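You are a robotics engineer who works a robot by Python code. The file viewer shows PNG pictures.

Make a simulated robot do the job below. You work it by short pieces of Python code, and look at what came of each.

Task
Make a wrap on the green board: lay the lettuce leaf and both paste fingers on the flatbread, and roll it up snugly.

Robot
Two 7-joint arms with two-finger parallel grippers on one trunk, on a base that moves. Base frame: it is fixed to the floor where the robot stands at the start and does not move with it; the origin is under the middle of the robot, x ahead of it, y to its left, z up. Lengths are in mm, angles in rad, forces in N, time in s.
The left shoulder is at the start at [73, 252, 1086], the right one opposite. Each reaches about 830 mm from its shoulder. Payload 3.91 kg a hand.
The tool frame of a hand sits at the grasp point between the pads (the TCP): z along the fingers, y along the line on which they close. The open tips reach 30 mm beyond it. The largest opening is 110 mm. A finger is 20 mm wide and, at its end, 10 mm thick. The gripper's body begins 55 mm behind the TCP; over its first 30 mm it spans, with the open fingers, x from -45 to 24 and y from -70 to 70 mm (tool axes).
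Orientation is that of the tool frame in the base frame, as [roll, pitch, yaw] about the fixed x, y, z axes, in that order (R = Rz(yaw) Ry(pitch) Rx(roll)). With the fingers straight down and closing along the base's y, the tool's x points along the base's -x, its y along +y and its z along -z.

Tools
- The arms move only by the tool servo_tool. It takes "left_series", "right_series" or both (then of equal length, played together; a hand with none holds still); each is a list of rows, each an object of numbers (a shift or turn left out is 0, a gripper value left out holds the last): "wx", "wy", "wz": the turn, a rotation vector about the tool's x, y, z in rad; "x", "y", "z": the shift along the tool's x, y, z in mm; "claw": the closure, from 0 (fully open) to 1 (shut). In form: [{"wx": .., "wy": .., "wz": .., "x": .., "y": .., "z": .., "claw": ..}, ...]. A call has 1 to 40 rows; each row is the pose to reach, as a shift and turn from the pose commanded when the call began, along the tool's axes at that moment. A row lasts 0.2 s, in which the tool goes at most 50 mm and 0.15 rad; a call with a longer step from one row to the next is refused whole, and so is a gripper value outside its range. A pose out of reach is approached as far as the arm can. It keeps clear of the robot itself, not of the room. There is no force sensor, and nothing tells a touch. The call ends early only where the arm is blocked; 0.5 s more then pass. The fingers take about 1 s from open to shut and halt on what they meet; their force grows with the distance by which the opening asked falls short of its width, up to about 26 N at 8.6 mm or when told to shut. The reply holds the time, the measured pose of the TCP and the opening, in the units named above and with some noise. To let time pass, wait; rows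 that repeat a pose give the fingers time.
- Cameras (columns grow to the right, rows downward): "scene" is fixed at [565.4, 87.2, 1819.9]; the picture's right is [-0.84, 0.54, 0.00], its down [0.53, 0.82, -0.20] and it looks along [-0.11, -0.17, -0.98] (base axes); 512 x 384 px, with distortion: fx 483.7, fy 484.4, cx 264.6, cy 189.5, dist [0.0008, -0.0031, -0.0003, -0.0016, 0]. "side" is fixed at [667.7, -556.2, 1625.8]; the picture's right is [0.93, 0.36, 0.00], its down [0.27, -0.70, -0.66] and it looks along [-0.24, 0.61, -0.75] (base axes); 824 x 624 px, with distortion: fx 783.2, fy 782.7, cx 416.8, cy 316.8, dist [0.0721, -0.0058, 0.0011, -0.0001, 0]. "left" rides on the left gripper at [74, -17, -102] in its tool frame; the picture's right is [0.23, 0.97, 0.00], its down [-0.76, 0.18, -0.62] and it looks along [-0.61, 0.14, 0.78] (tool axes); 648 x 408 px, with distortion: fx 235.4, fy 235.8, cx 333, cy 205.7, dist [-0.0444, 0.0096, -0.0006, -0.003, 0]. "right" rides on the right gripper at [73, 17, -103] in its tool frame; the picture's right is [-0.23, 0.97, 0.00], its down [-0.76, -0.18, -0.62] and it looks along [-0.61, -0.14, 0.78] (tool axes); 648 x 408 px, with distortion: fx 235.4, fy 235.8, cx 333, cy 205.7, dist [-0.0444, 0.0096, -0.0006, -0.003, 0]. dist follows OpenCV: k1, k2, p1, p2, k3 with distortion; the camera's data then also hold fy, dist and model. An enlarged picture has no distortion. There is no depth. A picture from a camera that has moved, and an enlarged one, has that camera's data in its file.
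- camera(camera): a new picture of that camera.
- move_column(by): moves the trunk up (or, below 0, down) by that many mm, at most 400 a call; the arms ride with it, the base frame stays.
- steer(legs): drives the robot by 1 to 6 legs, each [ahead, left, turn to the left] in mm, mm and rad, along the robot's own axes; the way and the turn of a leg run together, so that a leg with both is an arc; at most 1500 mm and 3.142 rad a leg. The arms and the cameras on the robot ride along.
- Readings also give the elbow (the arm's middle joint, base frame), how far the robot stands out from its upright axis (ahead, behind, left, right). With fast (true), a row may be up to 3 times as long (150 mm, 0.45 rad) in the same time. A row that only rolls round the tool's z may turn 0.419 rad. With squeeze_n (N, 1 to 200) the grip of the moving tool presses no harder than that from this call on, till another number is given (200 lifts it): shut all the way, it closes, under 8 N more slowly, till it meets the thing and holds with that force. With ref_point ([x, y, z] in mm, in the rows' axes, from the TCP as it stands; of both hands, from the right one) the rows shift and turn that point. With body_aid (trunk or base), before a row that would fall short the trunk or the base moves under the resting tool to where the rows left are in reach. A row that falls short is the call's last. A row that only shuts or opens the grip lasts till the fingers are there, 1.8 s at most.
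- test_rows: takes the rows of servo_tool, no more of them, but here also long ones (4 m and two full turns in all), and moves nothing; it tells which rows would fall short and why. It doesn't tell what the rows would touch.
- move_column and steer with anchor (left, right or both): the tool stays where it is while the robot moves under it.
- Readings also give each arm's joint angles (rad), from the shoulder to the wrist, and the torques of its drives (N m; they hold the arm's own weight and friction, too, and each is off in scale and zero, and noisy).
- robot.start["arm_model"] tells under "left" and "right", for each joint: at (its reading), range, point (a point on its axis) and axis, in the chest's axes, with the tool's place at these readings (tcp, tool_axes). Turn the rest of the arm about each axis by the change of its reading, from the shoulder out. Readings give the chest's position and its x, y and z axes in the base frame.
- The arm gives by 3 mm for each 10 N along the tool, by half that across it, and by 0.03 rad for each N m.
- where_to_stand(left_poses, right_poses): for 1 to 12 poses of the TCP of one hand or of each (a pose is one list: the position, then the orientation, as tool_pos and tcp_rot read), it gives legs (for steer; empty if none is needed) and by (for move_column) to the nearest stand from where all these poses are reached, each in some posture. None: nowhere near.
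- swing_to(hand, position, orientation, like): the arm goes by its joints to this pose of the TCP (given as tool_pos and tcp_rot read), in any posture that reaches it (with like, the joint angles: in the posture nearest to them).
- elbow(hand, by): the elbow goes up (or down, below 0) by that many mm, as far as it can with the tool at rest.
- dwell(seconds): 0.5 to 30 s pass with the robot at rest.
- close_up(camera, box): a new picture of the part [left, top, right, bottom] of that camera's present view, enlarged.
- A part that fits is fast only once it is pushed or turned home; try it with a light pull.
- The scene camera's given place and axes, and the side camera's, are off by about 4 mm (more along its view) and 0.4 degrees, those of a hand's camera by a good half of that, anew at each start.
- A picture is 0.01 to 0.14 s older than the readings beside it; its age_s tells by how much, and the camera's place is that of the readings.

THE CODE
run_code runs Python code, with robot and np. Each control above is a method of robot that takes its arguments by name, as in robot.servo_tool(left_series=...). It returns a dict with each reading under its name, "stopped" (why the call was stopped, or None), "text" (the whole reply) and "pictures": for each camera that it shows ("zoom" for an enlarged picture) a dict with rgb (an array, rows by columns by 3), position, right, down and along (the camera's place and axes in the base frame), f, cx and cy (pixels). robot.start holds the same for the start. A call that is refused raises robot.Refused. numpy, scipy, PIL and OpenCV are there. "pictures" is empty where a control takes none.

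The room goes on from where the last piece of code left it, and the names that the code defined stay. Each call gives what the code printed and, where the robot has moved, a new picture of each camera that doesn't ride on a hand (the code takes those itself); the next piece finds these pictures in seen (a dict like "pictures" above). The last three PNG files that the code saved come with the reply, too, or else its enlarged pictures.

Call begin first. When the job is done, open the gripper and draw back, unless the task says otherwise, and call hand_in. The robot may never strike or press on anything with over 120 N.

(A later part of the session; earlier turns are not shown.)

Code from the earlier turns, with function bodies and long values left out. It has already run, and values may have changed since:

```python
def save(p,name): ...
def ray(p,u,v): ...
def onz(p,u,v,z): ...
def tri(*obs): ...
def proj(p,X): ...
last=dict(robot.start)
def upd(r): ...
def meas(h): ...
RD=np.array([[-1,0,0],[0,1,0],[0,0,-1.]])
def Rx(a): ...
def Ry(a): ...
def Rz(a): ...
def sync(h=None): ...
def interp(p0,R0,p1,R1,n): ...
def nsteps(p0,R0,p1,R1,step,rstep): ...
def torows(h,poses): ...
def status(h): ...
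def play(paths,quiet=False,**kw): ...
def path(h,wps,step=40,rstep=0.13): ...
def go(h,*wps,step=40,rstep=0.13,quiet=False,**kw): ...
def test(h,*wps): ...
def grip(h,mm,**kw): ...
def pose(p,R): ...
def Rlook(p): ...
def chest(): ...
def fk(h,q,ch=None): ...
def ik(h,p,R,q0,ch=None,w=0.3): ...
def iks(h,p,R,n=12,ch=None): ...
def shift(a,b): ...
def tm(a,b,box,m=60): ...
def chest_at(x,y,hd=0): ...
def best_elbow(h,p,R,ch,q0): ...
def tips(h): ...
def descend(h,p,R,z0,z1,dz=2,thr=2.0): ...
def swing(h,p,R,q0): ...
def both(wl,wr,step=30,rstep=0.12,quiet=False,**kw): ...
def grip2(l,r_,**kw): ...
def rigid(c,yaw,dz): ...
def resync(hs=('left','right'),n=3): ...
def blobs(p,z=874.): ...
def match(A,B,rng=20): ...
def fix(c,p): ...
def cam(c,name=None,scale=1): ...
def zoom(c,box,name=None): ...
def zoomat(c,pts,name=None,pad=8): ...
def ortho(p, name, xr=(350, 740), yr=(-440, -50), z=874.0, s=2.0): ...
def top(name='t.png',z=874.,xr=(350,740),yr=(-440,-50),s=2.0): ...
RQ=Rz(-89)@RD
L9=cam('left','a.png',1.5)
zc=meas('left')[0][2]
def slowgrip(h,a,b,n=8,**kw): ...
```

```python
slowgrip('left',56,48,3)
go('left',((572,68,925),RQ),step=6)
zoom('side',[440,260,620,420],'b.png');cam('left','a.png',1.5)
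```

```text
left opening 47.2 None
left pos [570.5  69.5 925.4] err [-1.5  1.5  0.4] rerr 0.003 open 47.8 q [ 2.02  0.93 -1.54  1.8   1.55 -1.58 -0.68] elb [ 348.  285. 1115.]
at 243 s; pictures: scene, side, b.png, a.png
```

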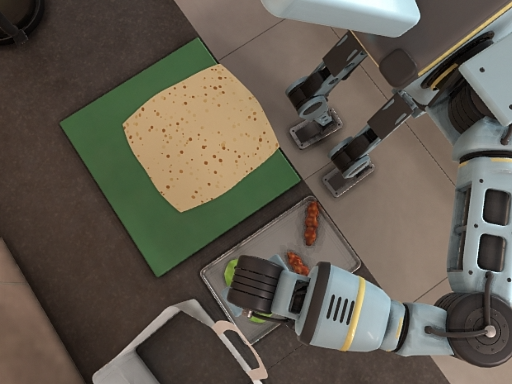

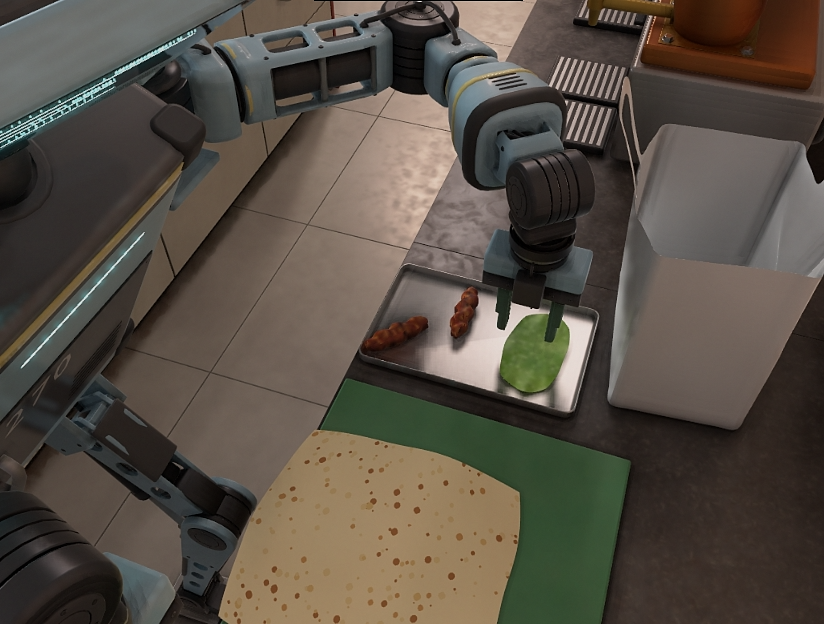

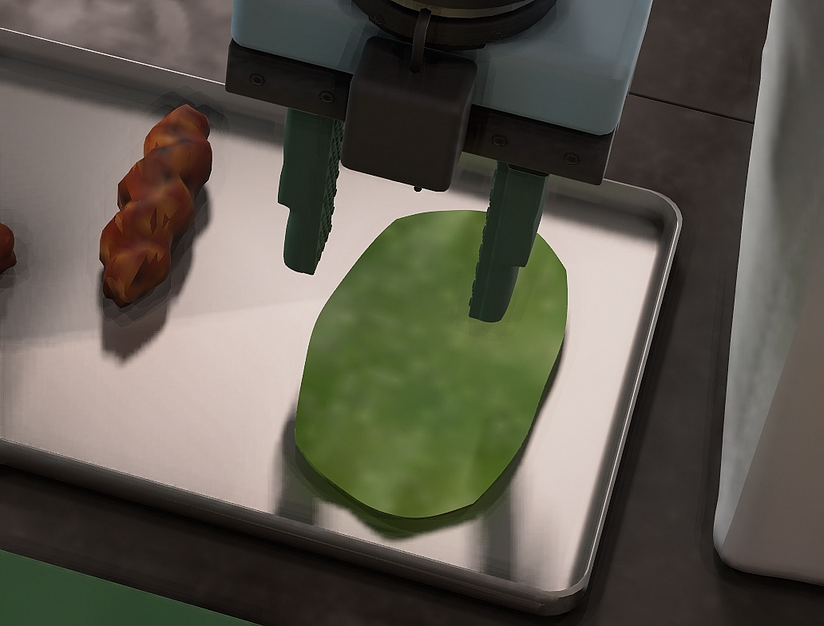

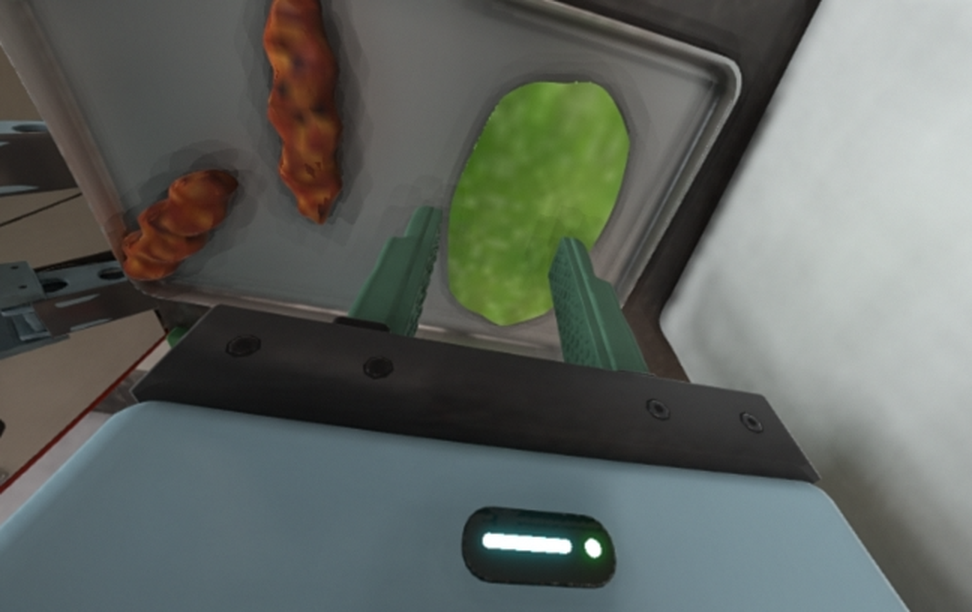

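```python
L9=cam('left');ortho(L9,'a.png',xr=(500,670),yr=(-30,170),z=867,s=4)
for uv in [(450,210),(620,195),(600,240),(660,255),(700,160)]: print(onz(L9,uv[0]/1.5,uv[1]/1.5,867).round(1))
```

```text
[546.6  71.5 867. ]
[623.2  99.2 867. ]
[623.8  74.8 867. ]
[658.8  74.9 867. ]
[651.3 123.5 867. ]
at 243 s; pictures: a.png
```

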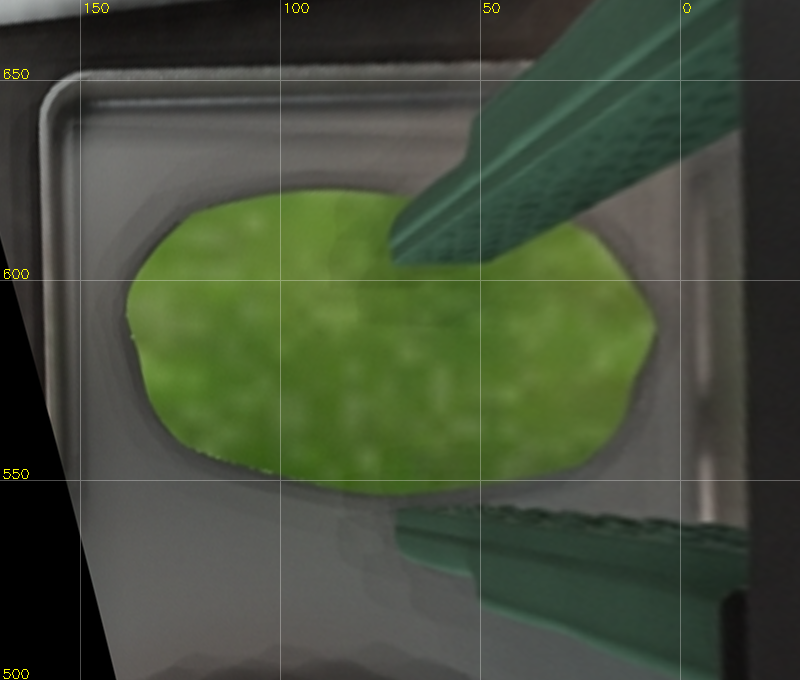

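```python
go('left',((583,70,915),RQ,1-87/110),((583,70,912),RQ),((583,70,912),RQ),step=10,quiet=True);grip('left',87)
go('left',((583,70,897),RQ),((583,70,892.5),RQ),step=5);print(last['left_joint torques'])
slowgrip('left',87,66,4,squeeze_n=4)
go('left',((576,70,892.7),RQ),step=4,quiet=True)
slowgrip('left',66,16,8)
zoom('side',[440,260,620,420],'b.png');cam('left','a.png',1.5)
```

```text
left opening 87.0 None
left pos [581.6  70.9 893.2] err [-1.4  0.9  0.7] rerr 0.003 open 87.0 q [ 1.96  0.9  -1.55  1.74  1.5  -1.52 -0.71] elb [ 353.  279. 1100.]
[16.59, 1.25, 8.26, 1.52, 0.03, 0.1, -0.03]
left opening 64.1 None
left opening 16.3 None
at 263 s; pictures: scene, side, b.png, a.png
```

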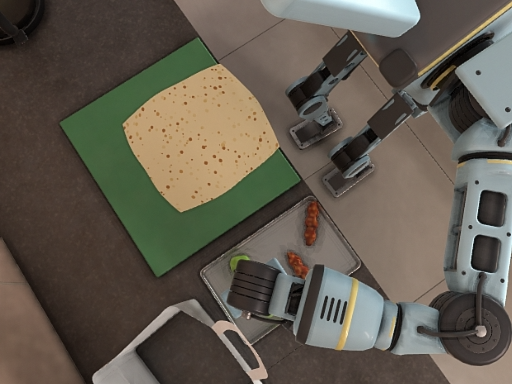

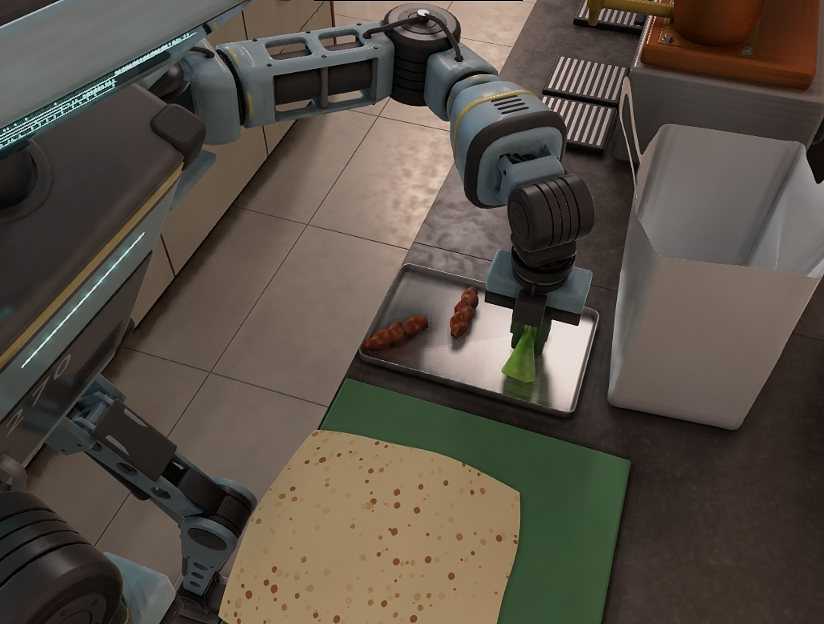

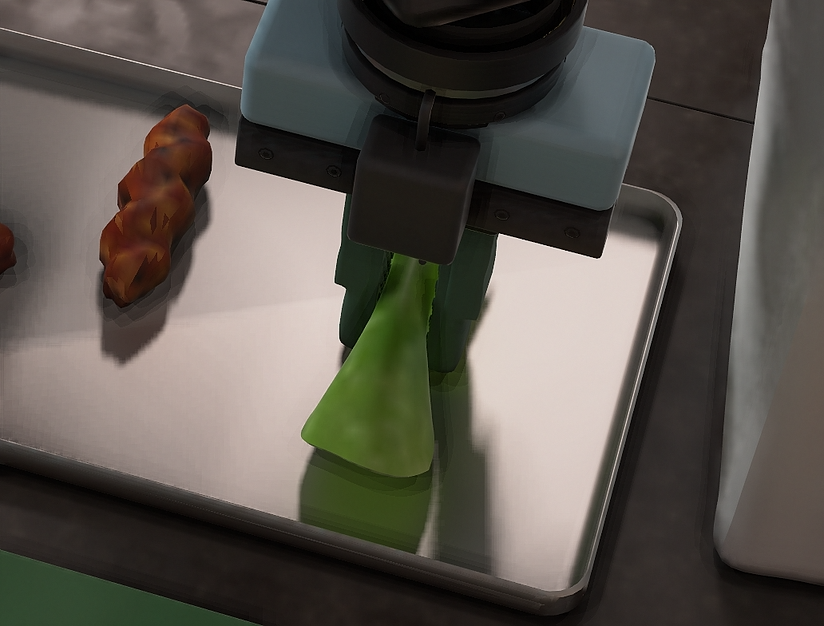

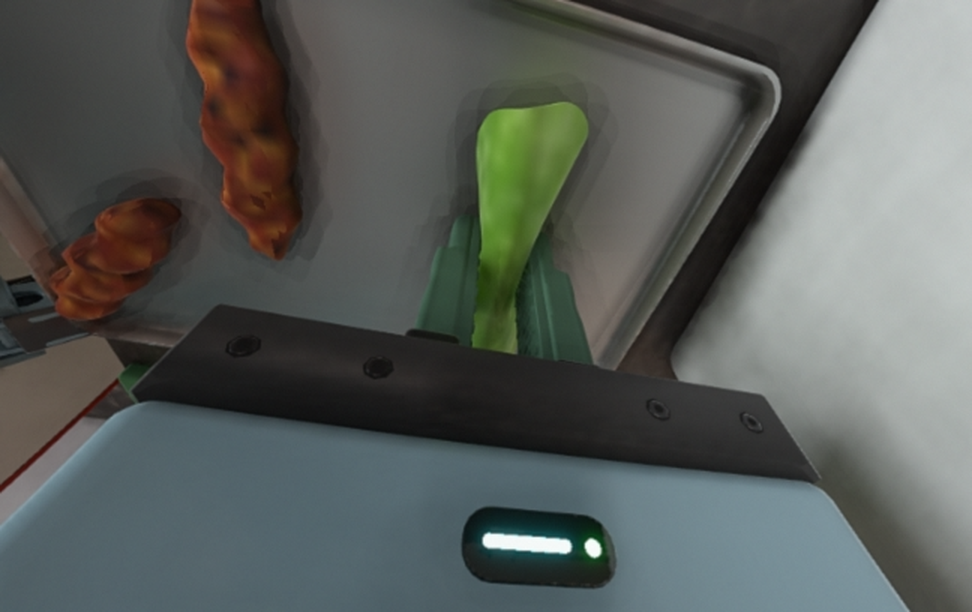

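```python
slowgrip('left',16,11,1)
go('left',((574,70,930),RQ),step=10)
zoom('side',[440,260,620,420],'b.png');cam('left','a.png',1.5)
```

```text
left opening 8.8 None
left pos [573.5  69.7 930.6] err [-0.5 -0.3  0.6] rerr 0.003 open 10.5 q [ 2.02  0.92 -1.53  1.78  1.55 -1.58 -0.69] elb [ 350.  284. 1115.]
at 265 s; pictures: scene, side, b.png, a.png
```

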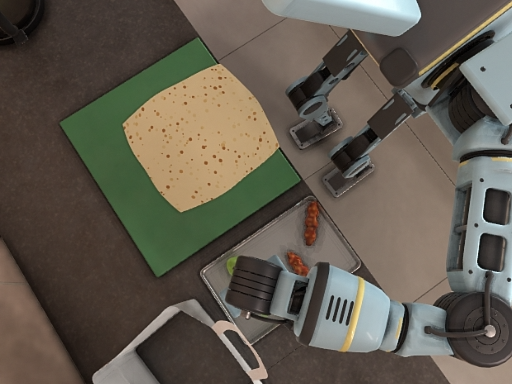

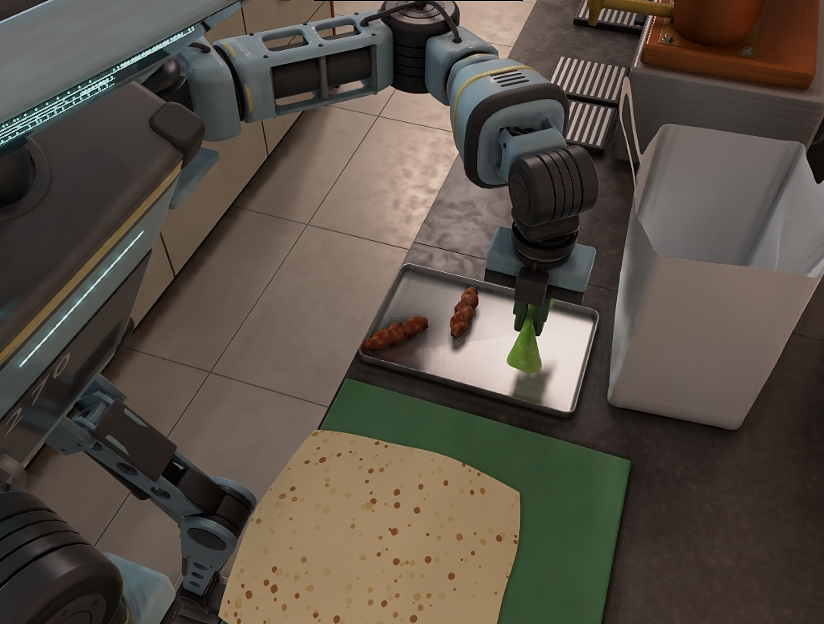

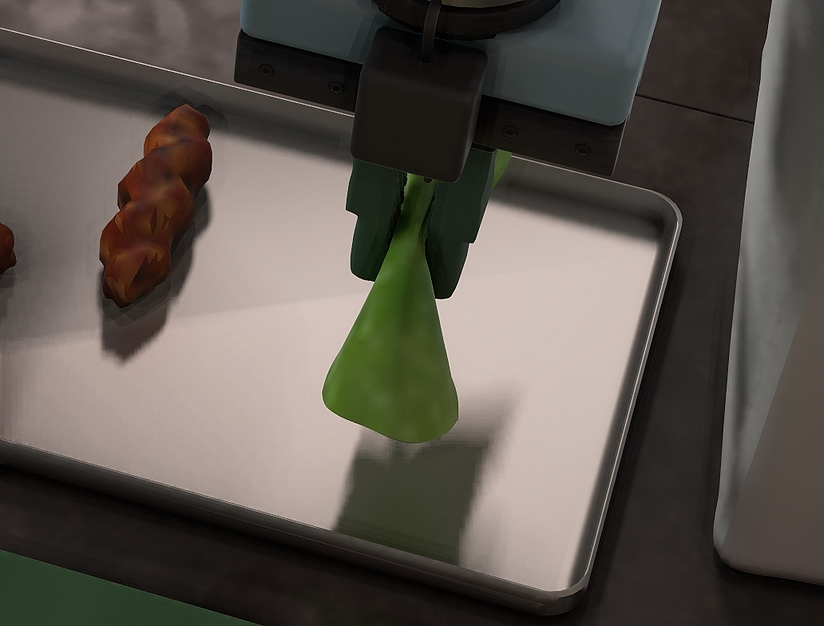

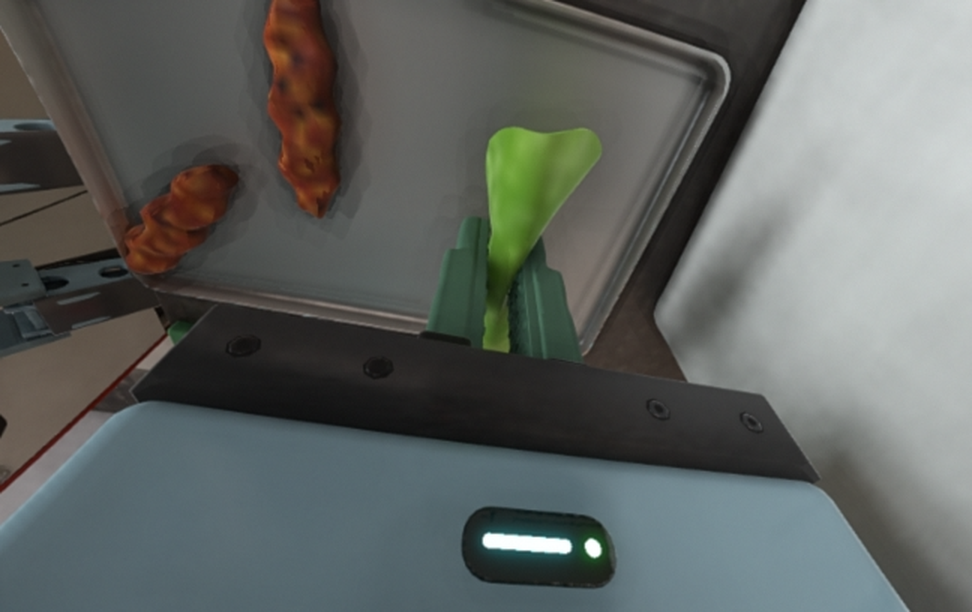

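```python
RQ2=Rz(-88.5)@RD
go('left',((560,0,940),RQ),((465,-246,935),RQ2),step=25,quiet=True)
go('left',((465,-246,906.5),RQ2),step=8)
slowgrip('left',11,92,10,squeeze_n=20)
go('left',((465,-246,950),RQ2),step=15,quiet=True)
cam('left','a.png',1.5)
go('left',((470,-50,980),RQ2),((470,60,980),RQ2),quiet=True)
top('b.png',xr=(330,720))
```

```text
left pos [ 464.7 -244.9  906.7] err [-0.3  1.1  0.2] rerr 0.004 open 10.5 q [ 1.99  0.17 -1.58  1.82  1.5  -1.57  0.1 ] elb [ 459.   65. 1101.]
left opening 91.9 None
at 276 s; pictures: scene, side, a.png, b.png
```

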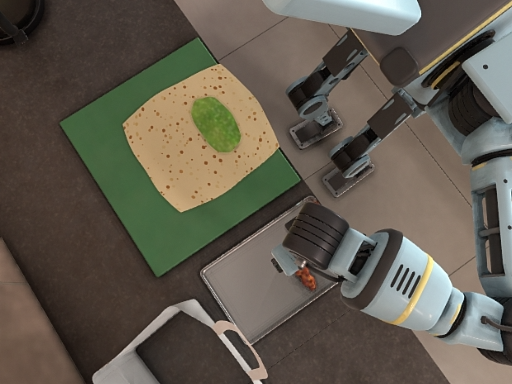

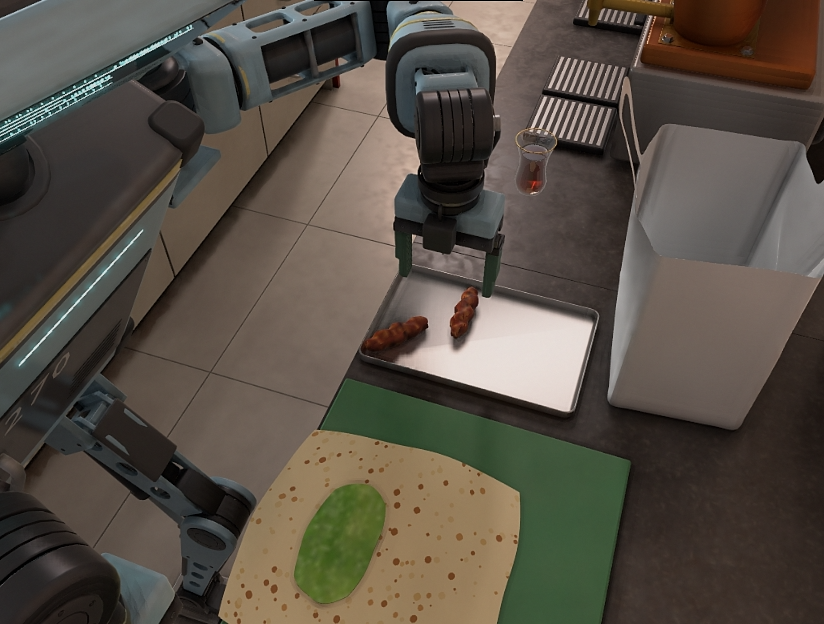

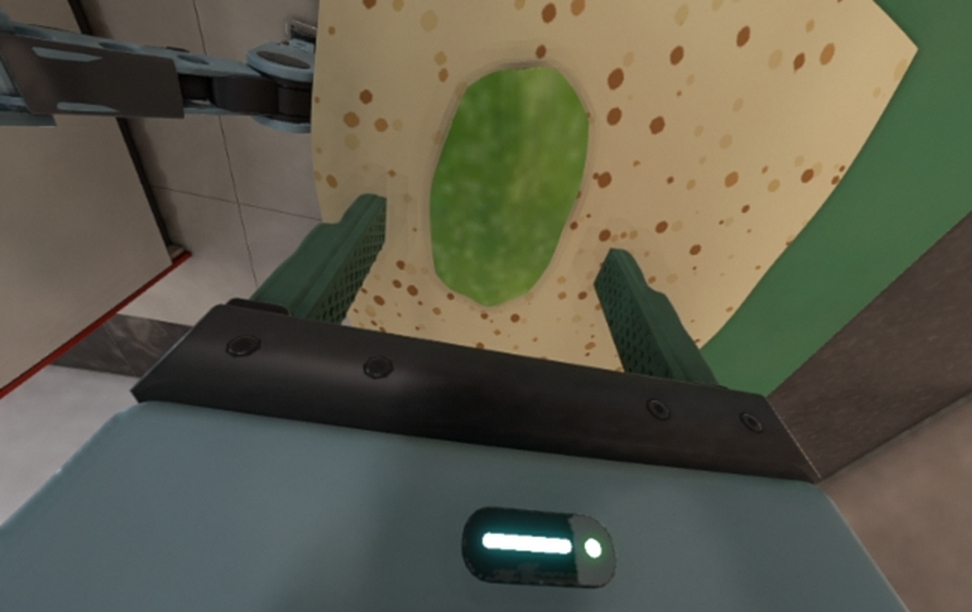

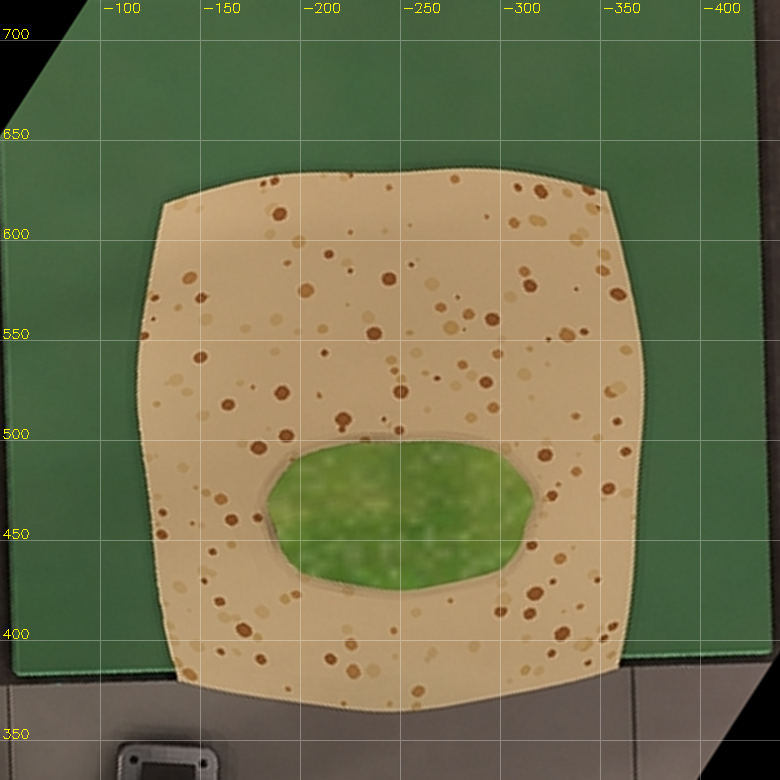

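```python
go('left',((455,70,965),RQ2,1-70/110))
L9=cam('left');ortho(L9,'a.png',xr=(365,540),yr=(-30,170),z=876,s=4)
```

```text
left pos [455.7  71.2 966.7] err [0.7 1.2 1.7] rerr 0.004 open 69.7 q [ 2.02  1.15 -1.42  2.24  1.63 -1.67 -0.45] elb [ 290.  327. 1126.]
at 277 s; pictures: scene, side, a.png
```

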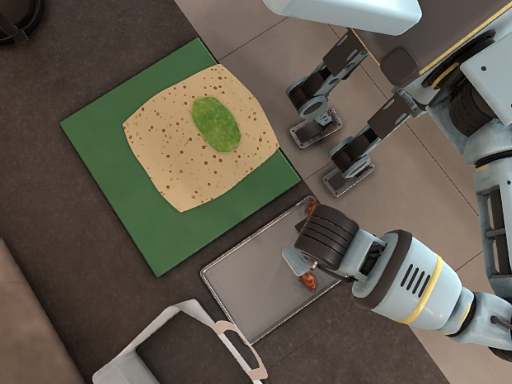

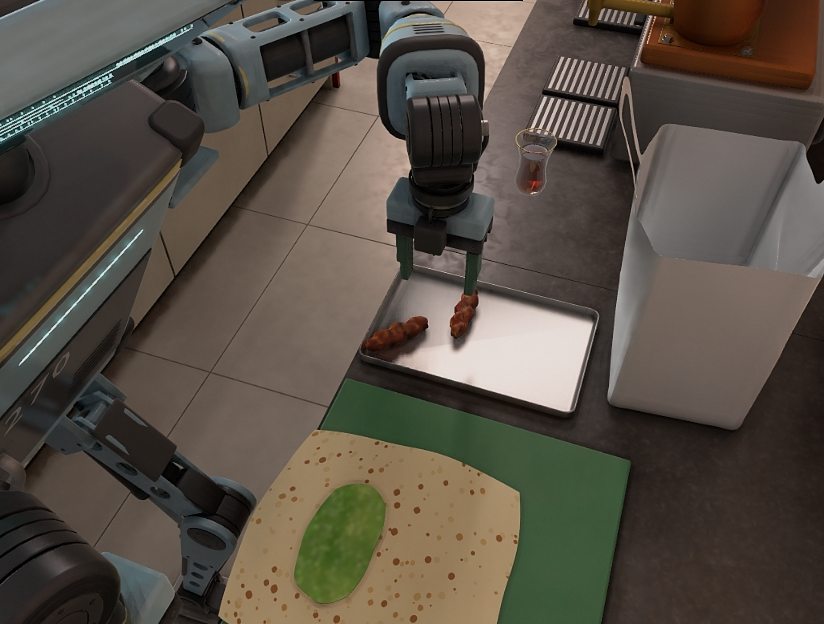

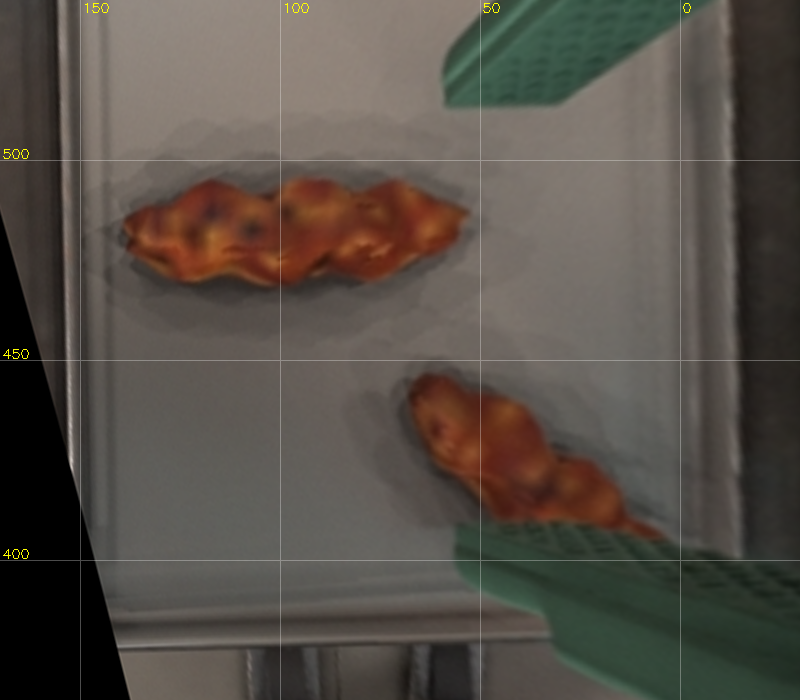

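```python
RQ3=Rz(-88)@RD
go('left',((482,93,930),RQ3,1-44/110),quiet=True);grip('left',44)
go('left',((482,93,896),RQ3),step=10)
grip('left',0,squeeze_n=3)
go('left',((482,93,945),RQ3),step=12)
L9=cam('left','a.png',1.5)
```

```text
left opening 43.7 None
left pos [481.1  93.1 895.4] err [-0.9  0.1 -0.6] rerr 0.002 open 43.7 q [ 1.94  1.17 -1.55  2.14  1.49 -1.52 -0.56] elb [ 286.  331. 1103.]
left opening 0.2 None
left pos [481.1  94.  946.4] err [-0.9  1.   1.4] rerr 0.004 open 0.2 q [ 2.02  1.17 -1.47  2.14  1.59 -1.63 -0.56] elb [ 283.  331. 1117.]
at 283 s; pictures: scene, side, a.png
```

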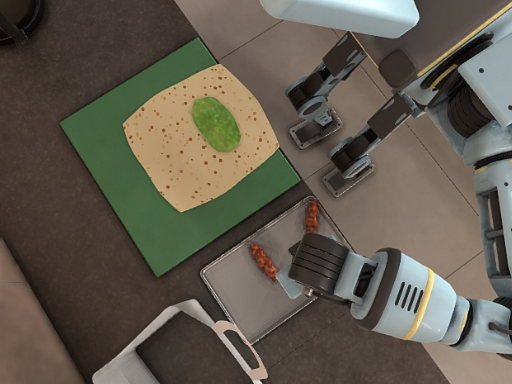

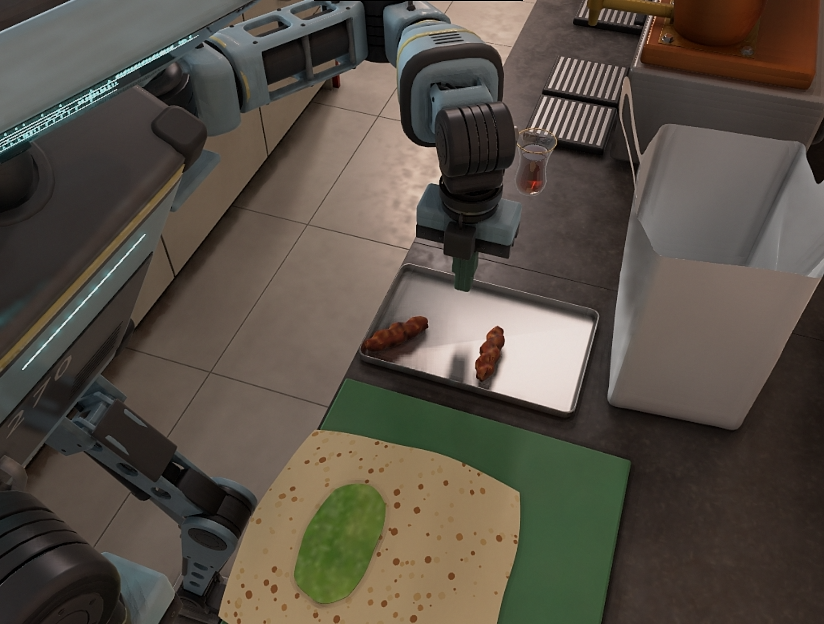

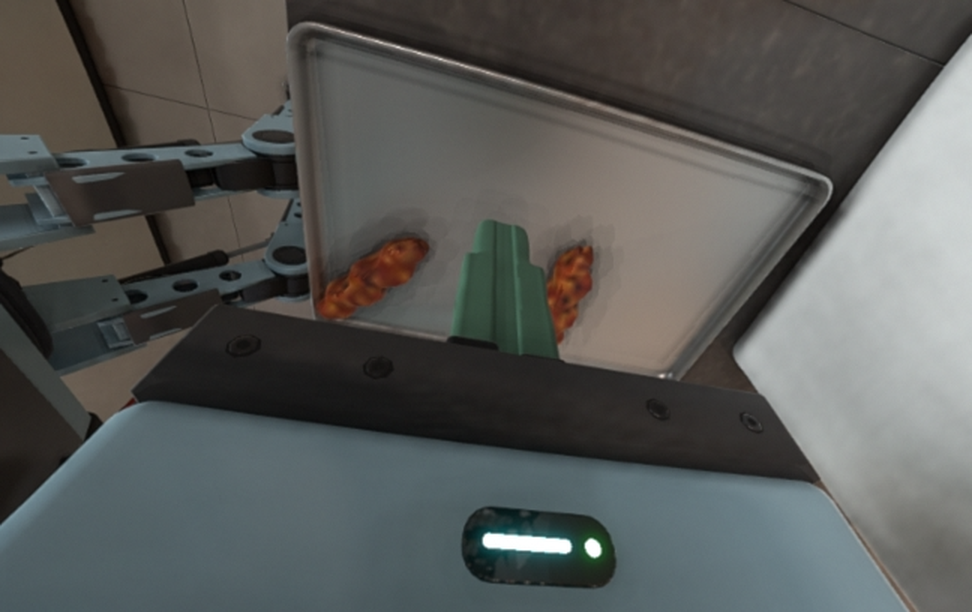

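```python
go('left',((530,40,950),RQ2,1-70/110));grip('left',70)
L9=cam('left');ortho(L9,'a.png',xr=(440,600),yr=(-30,130),z=876,s=4)
zoom('side',[440,310,540,400],'b.png')
```

```text
left pos [527.   43.4 951.3] err [-3.   3.4  1.3] rerr 0.005 open 70.4 q [ 2.04  0.95 -1.49  1.98  1.59 -1.64 -0.51] elb [ 342.  290. 1120.]
left opening 70.4 None
at 284 s; pictures: scene, side, a.png, b.png
```

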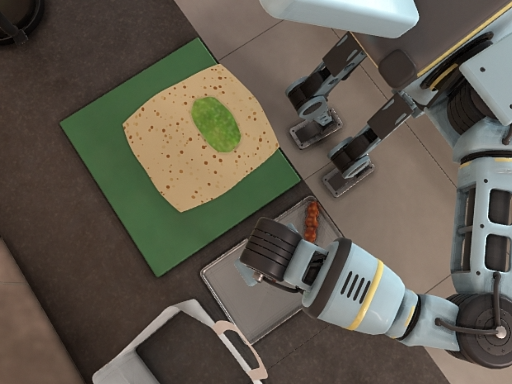

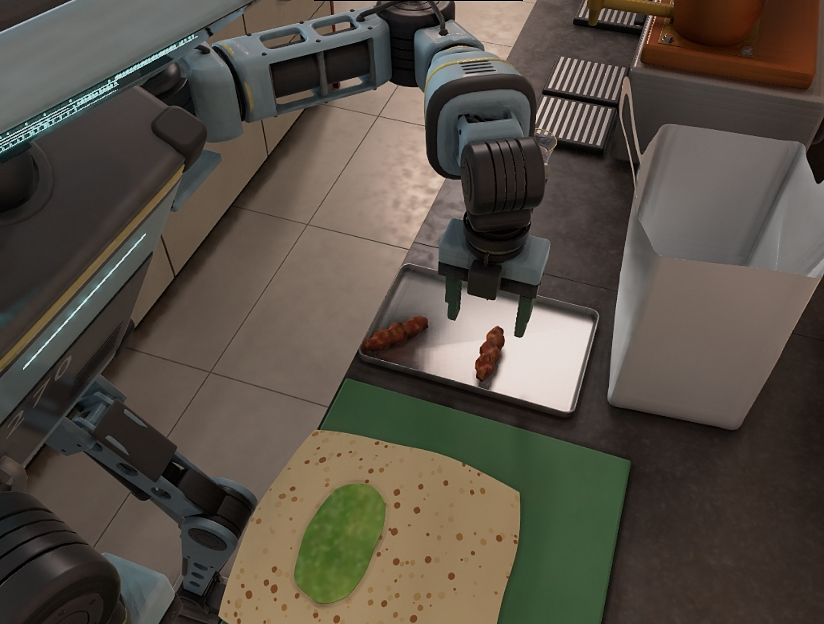

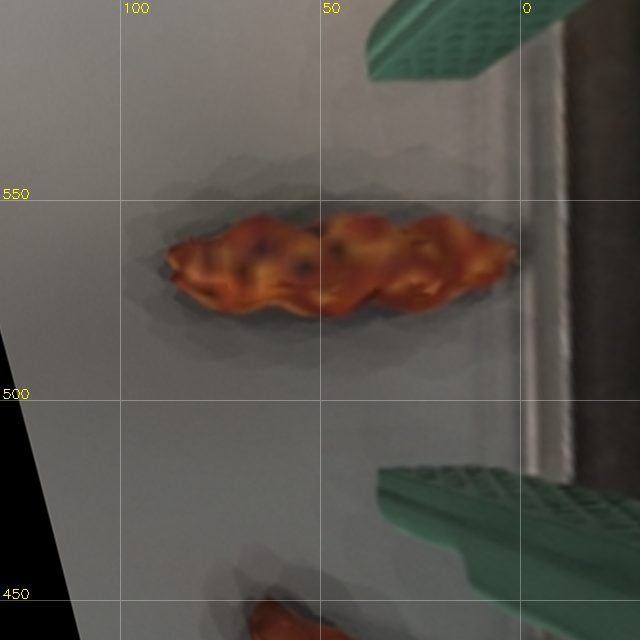

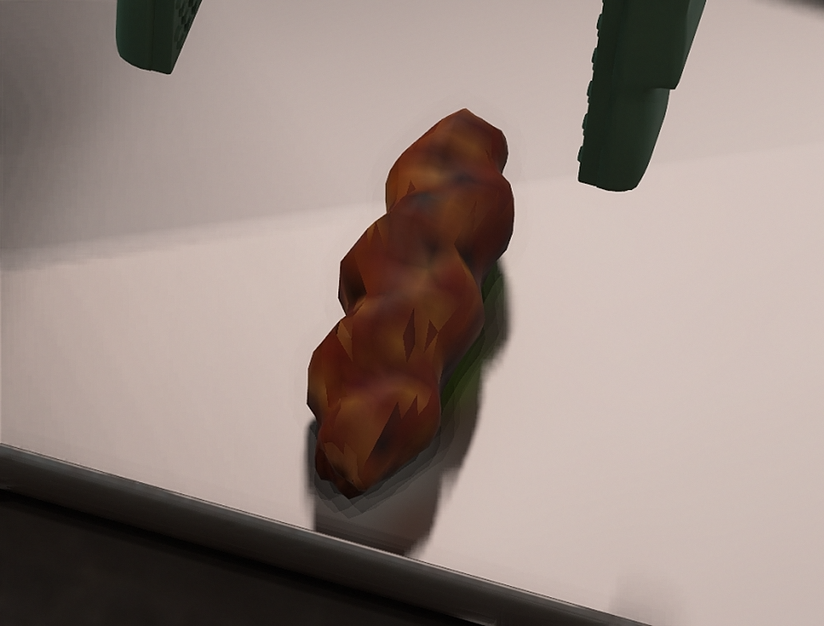

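```python
go('left',((533,43,925),RQ3,1-44/110),quiet=True);grip('left',44)
go('left',((533,43,896),RQ3),step=10)
zoom('left',[240,55,440,255],'a.png')
slowgrip('left',44,18,5,squeeze_n=4)
zoom('left',[240,55,440,255],'b.png')
```

```text
left opening 45.3 None
left pos [532.5  44.8 897.4] err [-0.5  1.8  1.4] rerr 0.002 open 47.2 q [ 1.94  0.95 -1.52  1.96  1.48 -1.55 -0.52] elb [ 344.  290. 1095.]
left opening 26.2 None
at 290 s; pictures: scene, side, a.png, b.png
```

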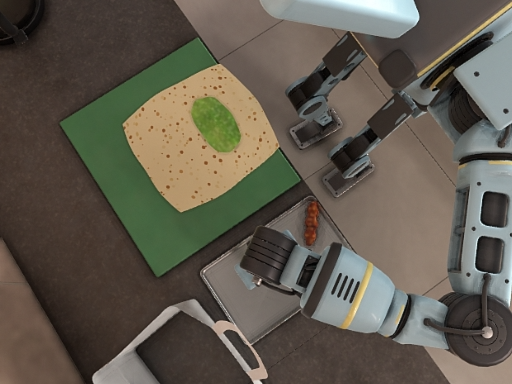

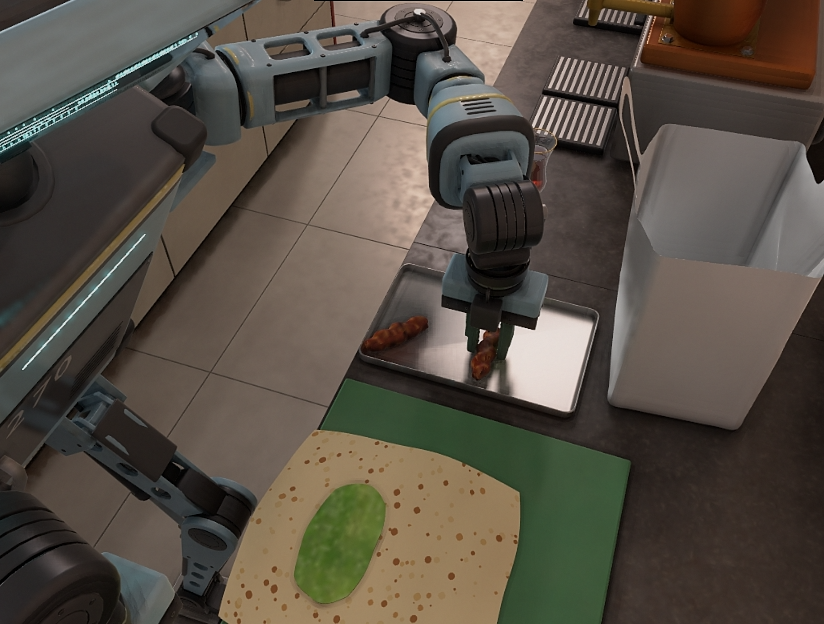

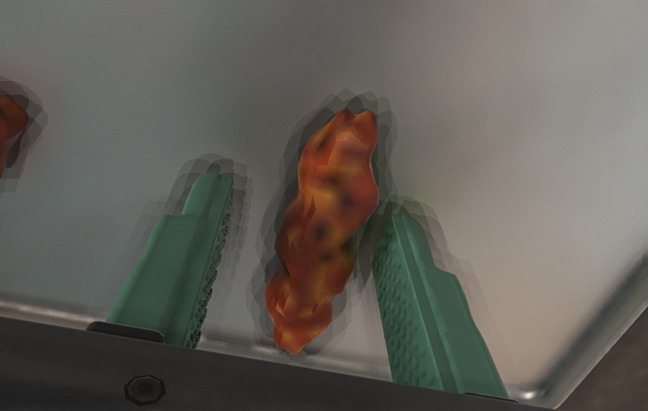

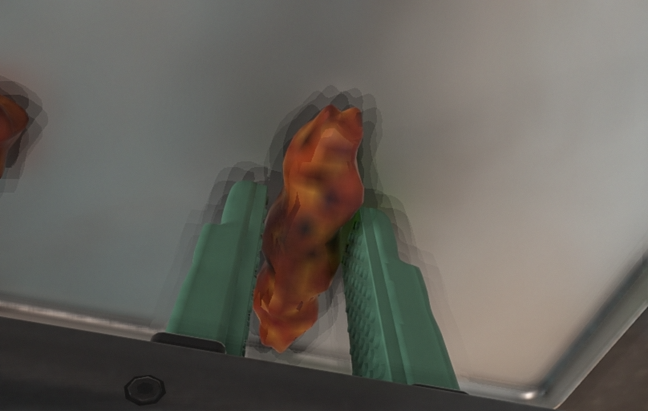

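```python
go('left',((533,45,950),RQ3),step=12,quiet=True)
go('left',((456,-289,945),RQ2),step=30,quiet=True)
go('left',((456,-289,914),RQ2),step=8)
L9=cam('left','a.png',1.5);ortho(L9,'b.png',xr=(380,540),yr=(-390,-190),z=892,s=4)
```

```text
left pos [ 454.9 -287.1  915.5] err [-1.1  1.9  1.5] rerr 0.005 open 26.2 q [ 1.99  0.04 -1.55  1.73  1.5  -1.6   0.14] elb [ 460.   22. 1100.]
at 295 s; pictures: scene, side, a.png, b.png
```

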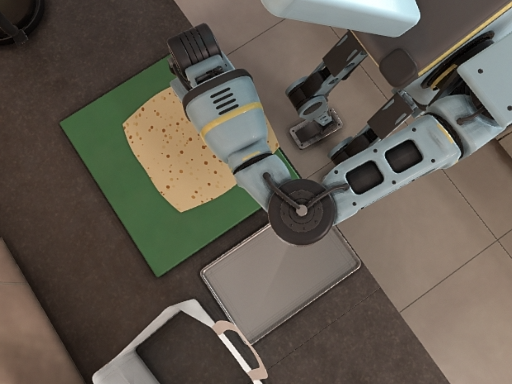

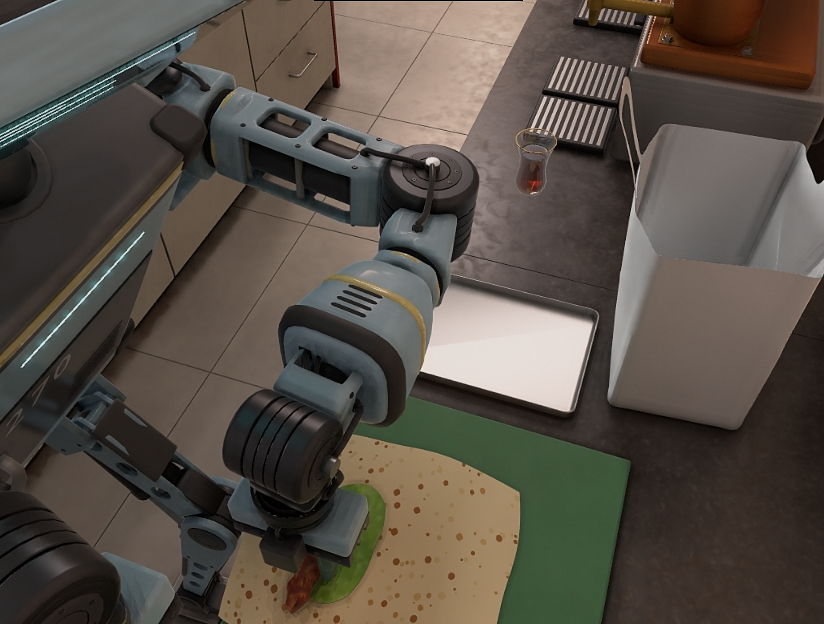

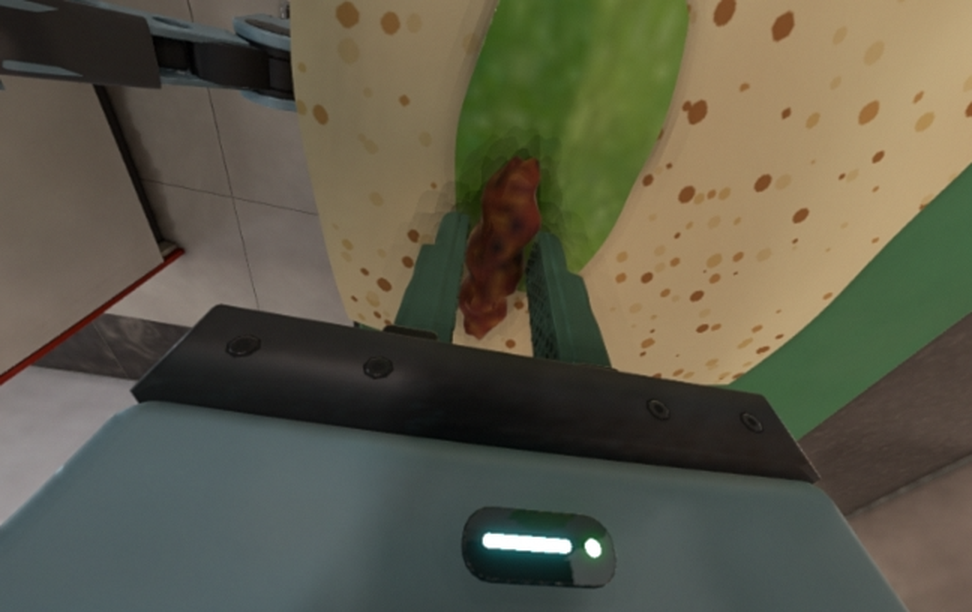

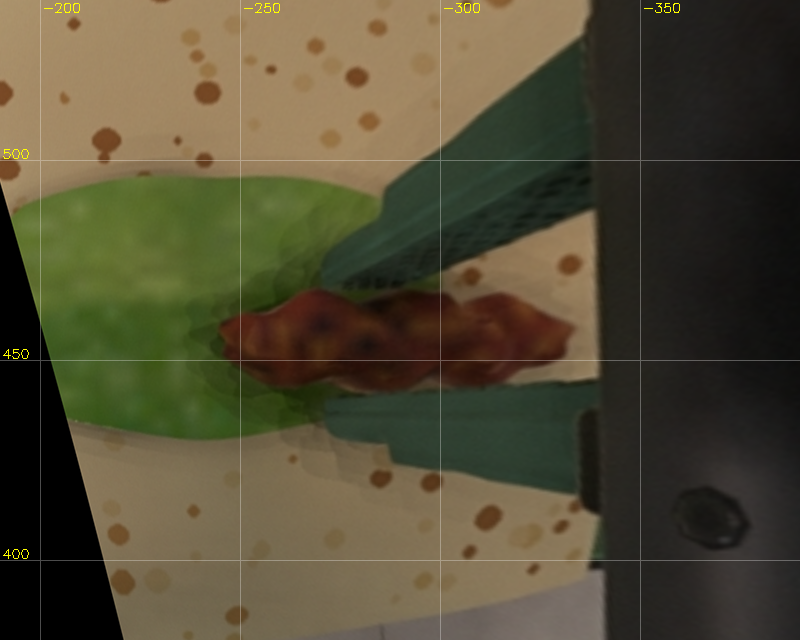

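```python
go('left',((456,-289,908),RQ2),step=3);print(last['left_joint torques'])
slowgrip('left',26,42,4)
go('left',((456,-289,955),RQ2),step=12,quiet=True)
RQ4=Rz(-129)@RD
go('left',((450,-50,965),Rz(-110)@RD),((425,35,950),RQ4,1-60/110),quiet=True);status('left')
L9=cam('left');ortho(L9,'a.png',xr=(365,480),yr=(-30,110),z=876,s=5)
top('b.png',xr=(330,720),z=885)
```

```text
left pos [ 455.9 -287.4  908.9] err [-0.1  1.6  0.9] rerr 0.005 open 26.2 q [ 2.    0.04 -1.57  1.72  1.5  -1.58  0.14] elb [ 460.   22. 1100.]
[16.49, -0.03, 8.09, 1.17, 0.04, -0.05, -0.02]
left opening 41.3 None
left pos [424.3  38.7 950.9] err [-0.7  3.7  0.9] rerr 0.006 open 59.7 q [ 1.98  1.1  -1.41  2.36  1.6  -1.66 -0.99] elb [ 303.  319. 1112.]
at 300 s; pictures: scene, side, a.png, b.png
```

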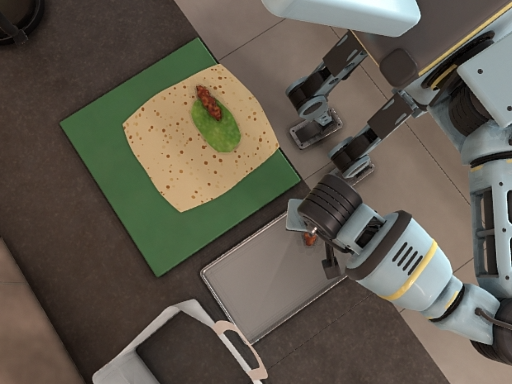

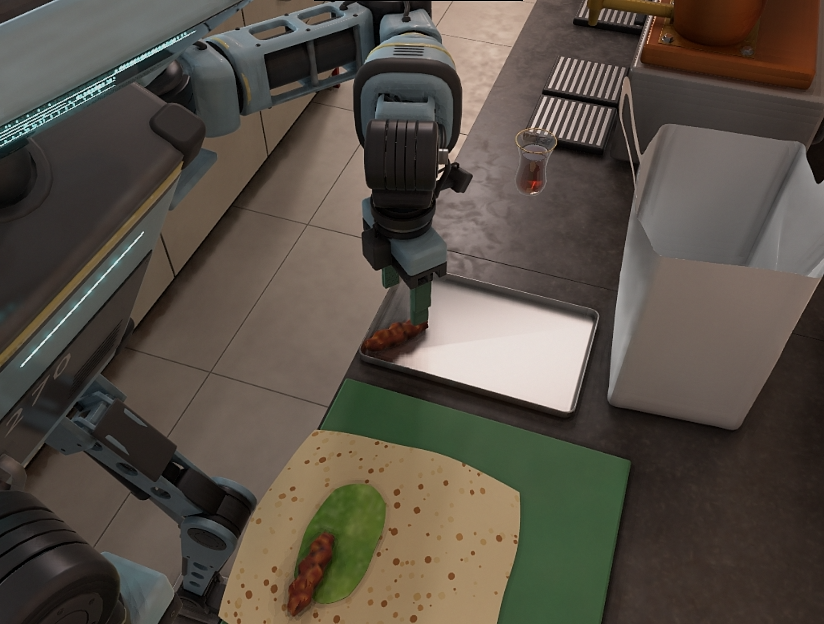

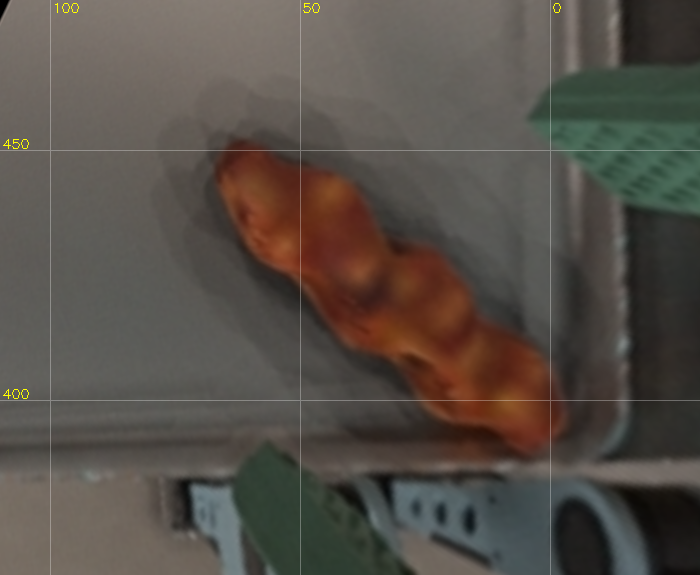

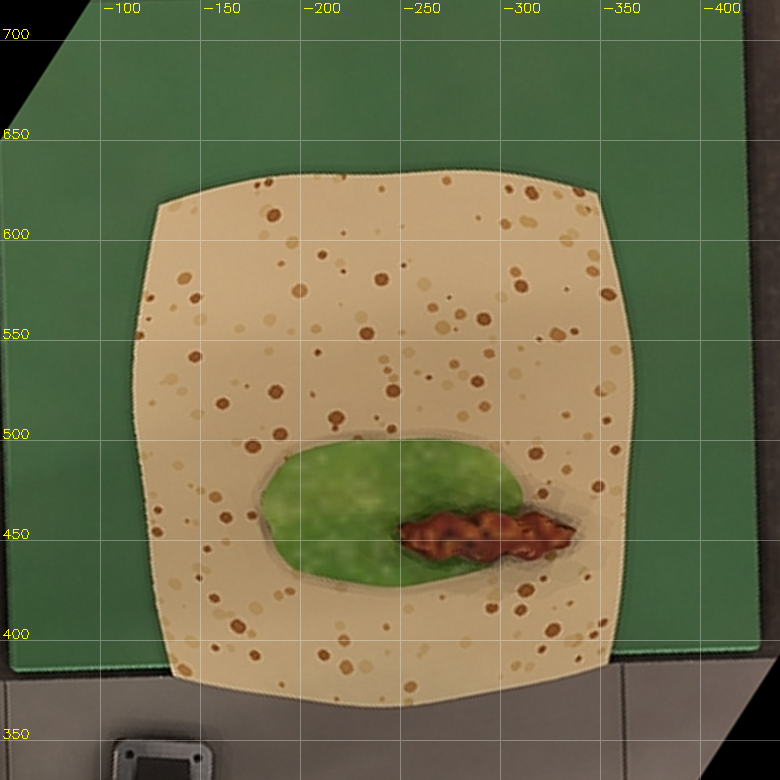

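```python
resync(('left',))
RQ4=Rz(-132)@RD
go('left',((424,35,925),RQ4,1-39/110),quiet=True);grip('left',39)
go('left',((424,35,908),RQ4),step=8)
zoom('left',[240,55,440,255],'a.png')
```

```text
left resync [-1.   3.5  0.7] 0.004
left opening 38.3 None
left pos [425.1  32.7 907.5] err [ 1.1 -2.3 -0.5] rerr 0.008 open 38.3 q [ 1.88  1.09 -1.46  2.36  1.48 -1.59 -1.04] elb [ 304.  317. 1094.]
at 304 s; pictures: scene, side, a.png
```

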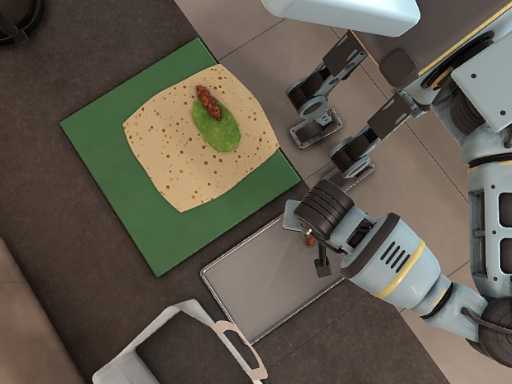

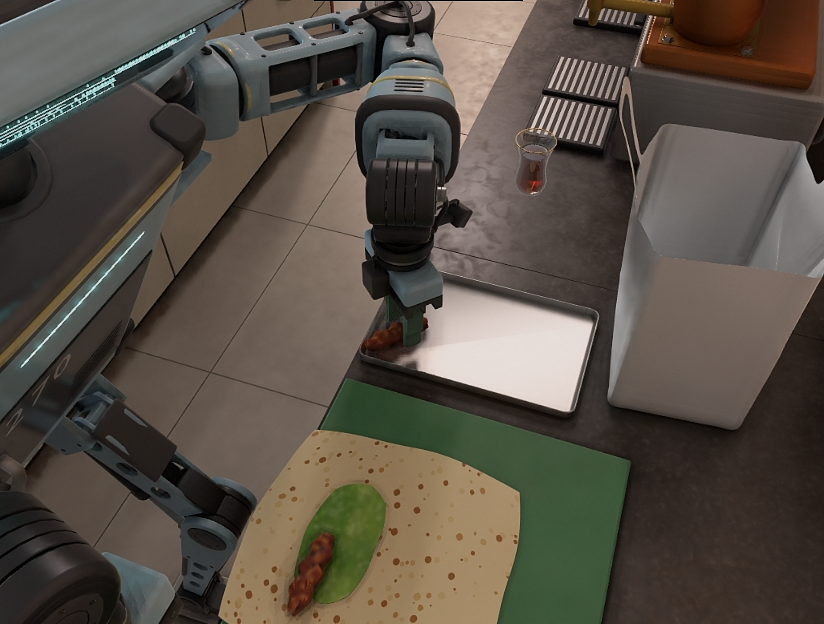

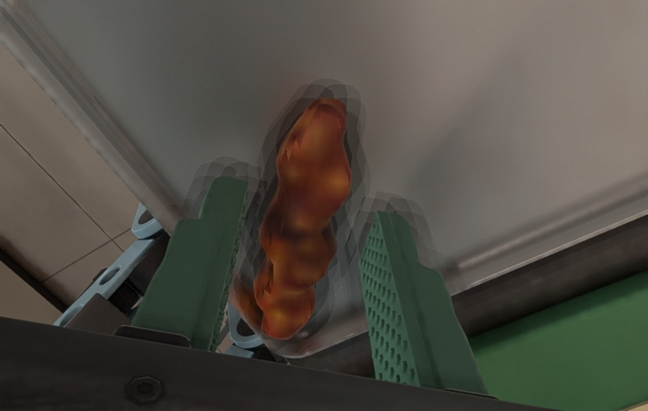

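```python
go('left',((423.5,36,897),RQ4),step=6);print(last['left_joint torques'])
slowgrip('left',39,17,5,squeeze_n=4)
go('left',((426,39,915),RQ4),((428,40,950),RQ4),step=8)
zoom('left',[240,55,440,255],'a.png')
if last['left_opening']>19:
    go('left',((445,-80,955),Rz(-105)@RD),((450,-195,945),RQ2),step=25,quiet=True)
    go('left',((450,-195,918),RQ2),step=8)
    L9=cam('left');ortho(L9,'b.png',xr=(380,540),yr=(-310,-110),z=893,s=4)
```

```text
left pos [424.5  32.6 898.2] err [ 1.  -3.4  1.2] rerr 0.006 open 38.3 q [ 1.88  1.09 -1.51  2.35  1.45 -1.56 -1.04] elb [ 303.  318. 1092.]
[11.34, 1.4, 6.91, 1.17, 0.17, -0.1, -0.06]
left opening 26.3 None
left pos [429.   37.6 950.2] err [ 1.  -2.4  0.2] rerr 0.003 open 26.3 q [ 1.97  1.09 -1.42  2.35  1.6  -1.66 -1.05] elb [ 305.  316. 1112.]
left pos [ 449.6 -196.6  917.2] err [-0.4 -1.6 -0.8] rerr 0.008 open 26.5 q [ 1.96  0.32 -1.52  1.99  1.5  -1.62  0.11] elb [ 450.  111. 1096.]
at 312 s; pictures: scene, side, a.png, b.png
```

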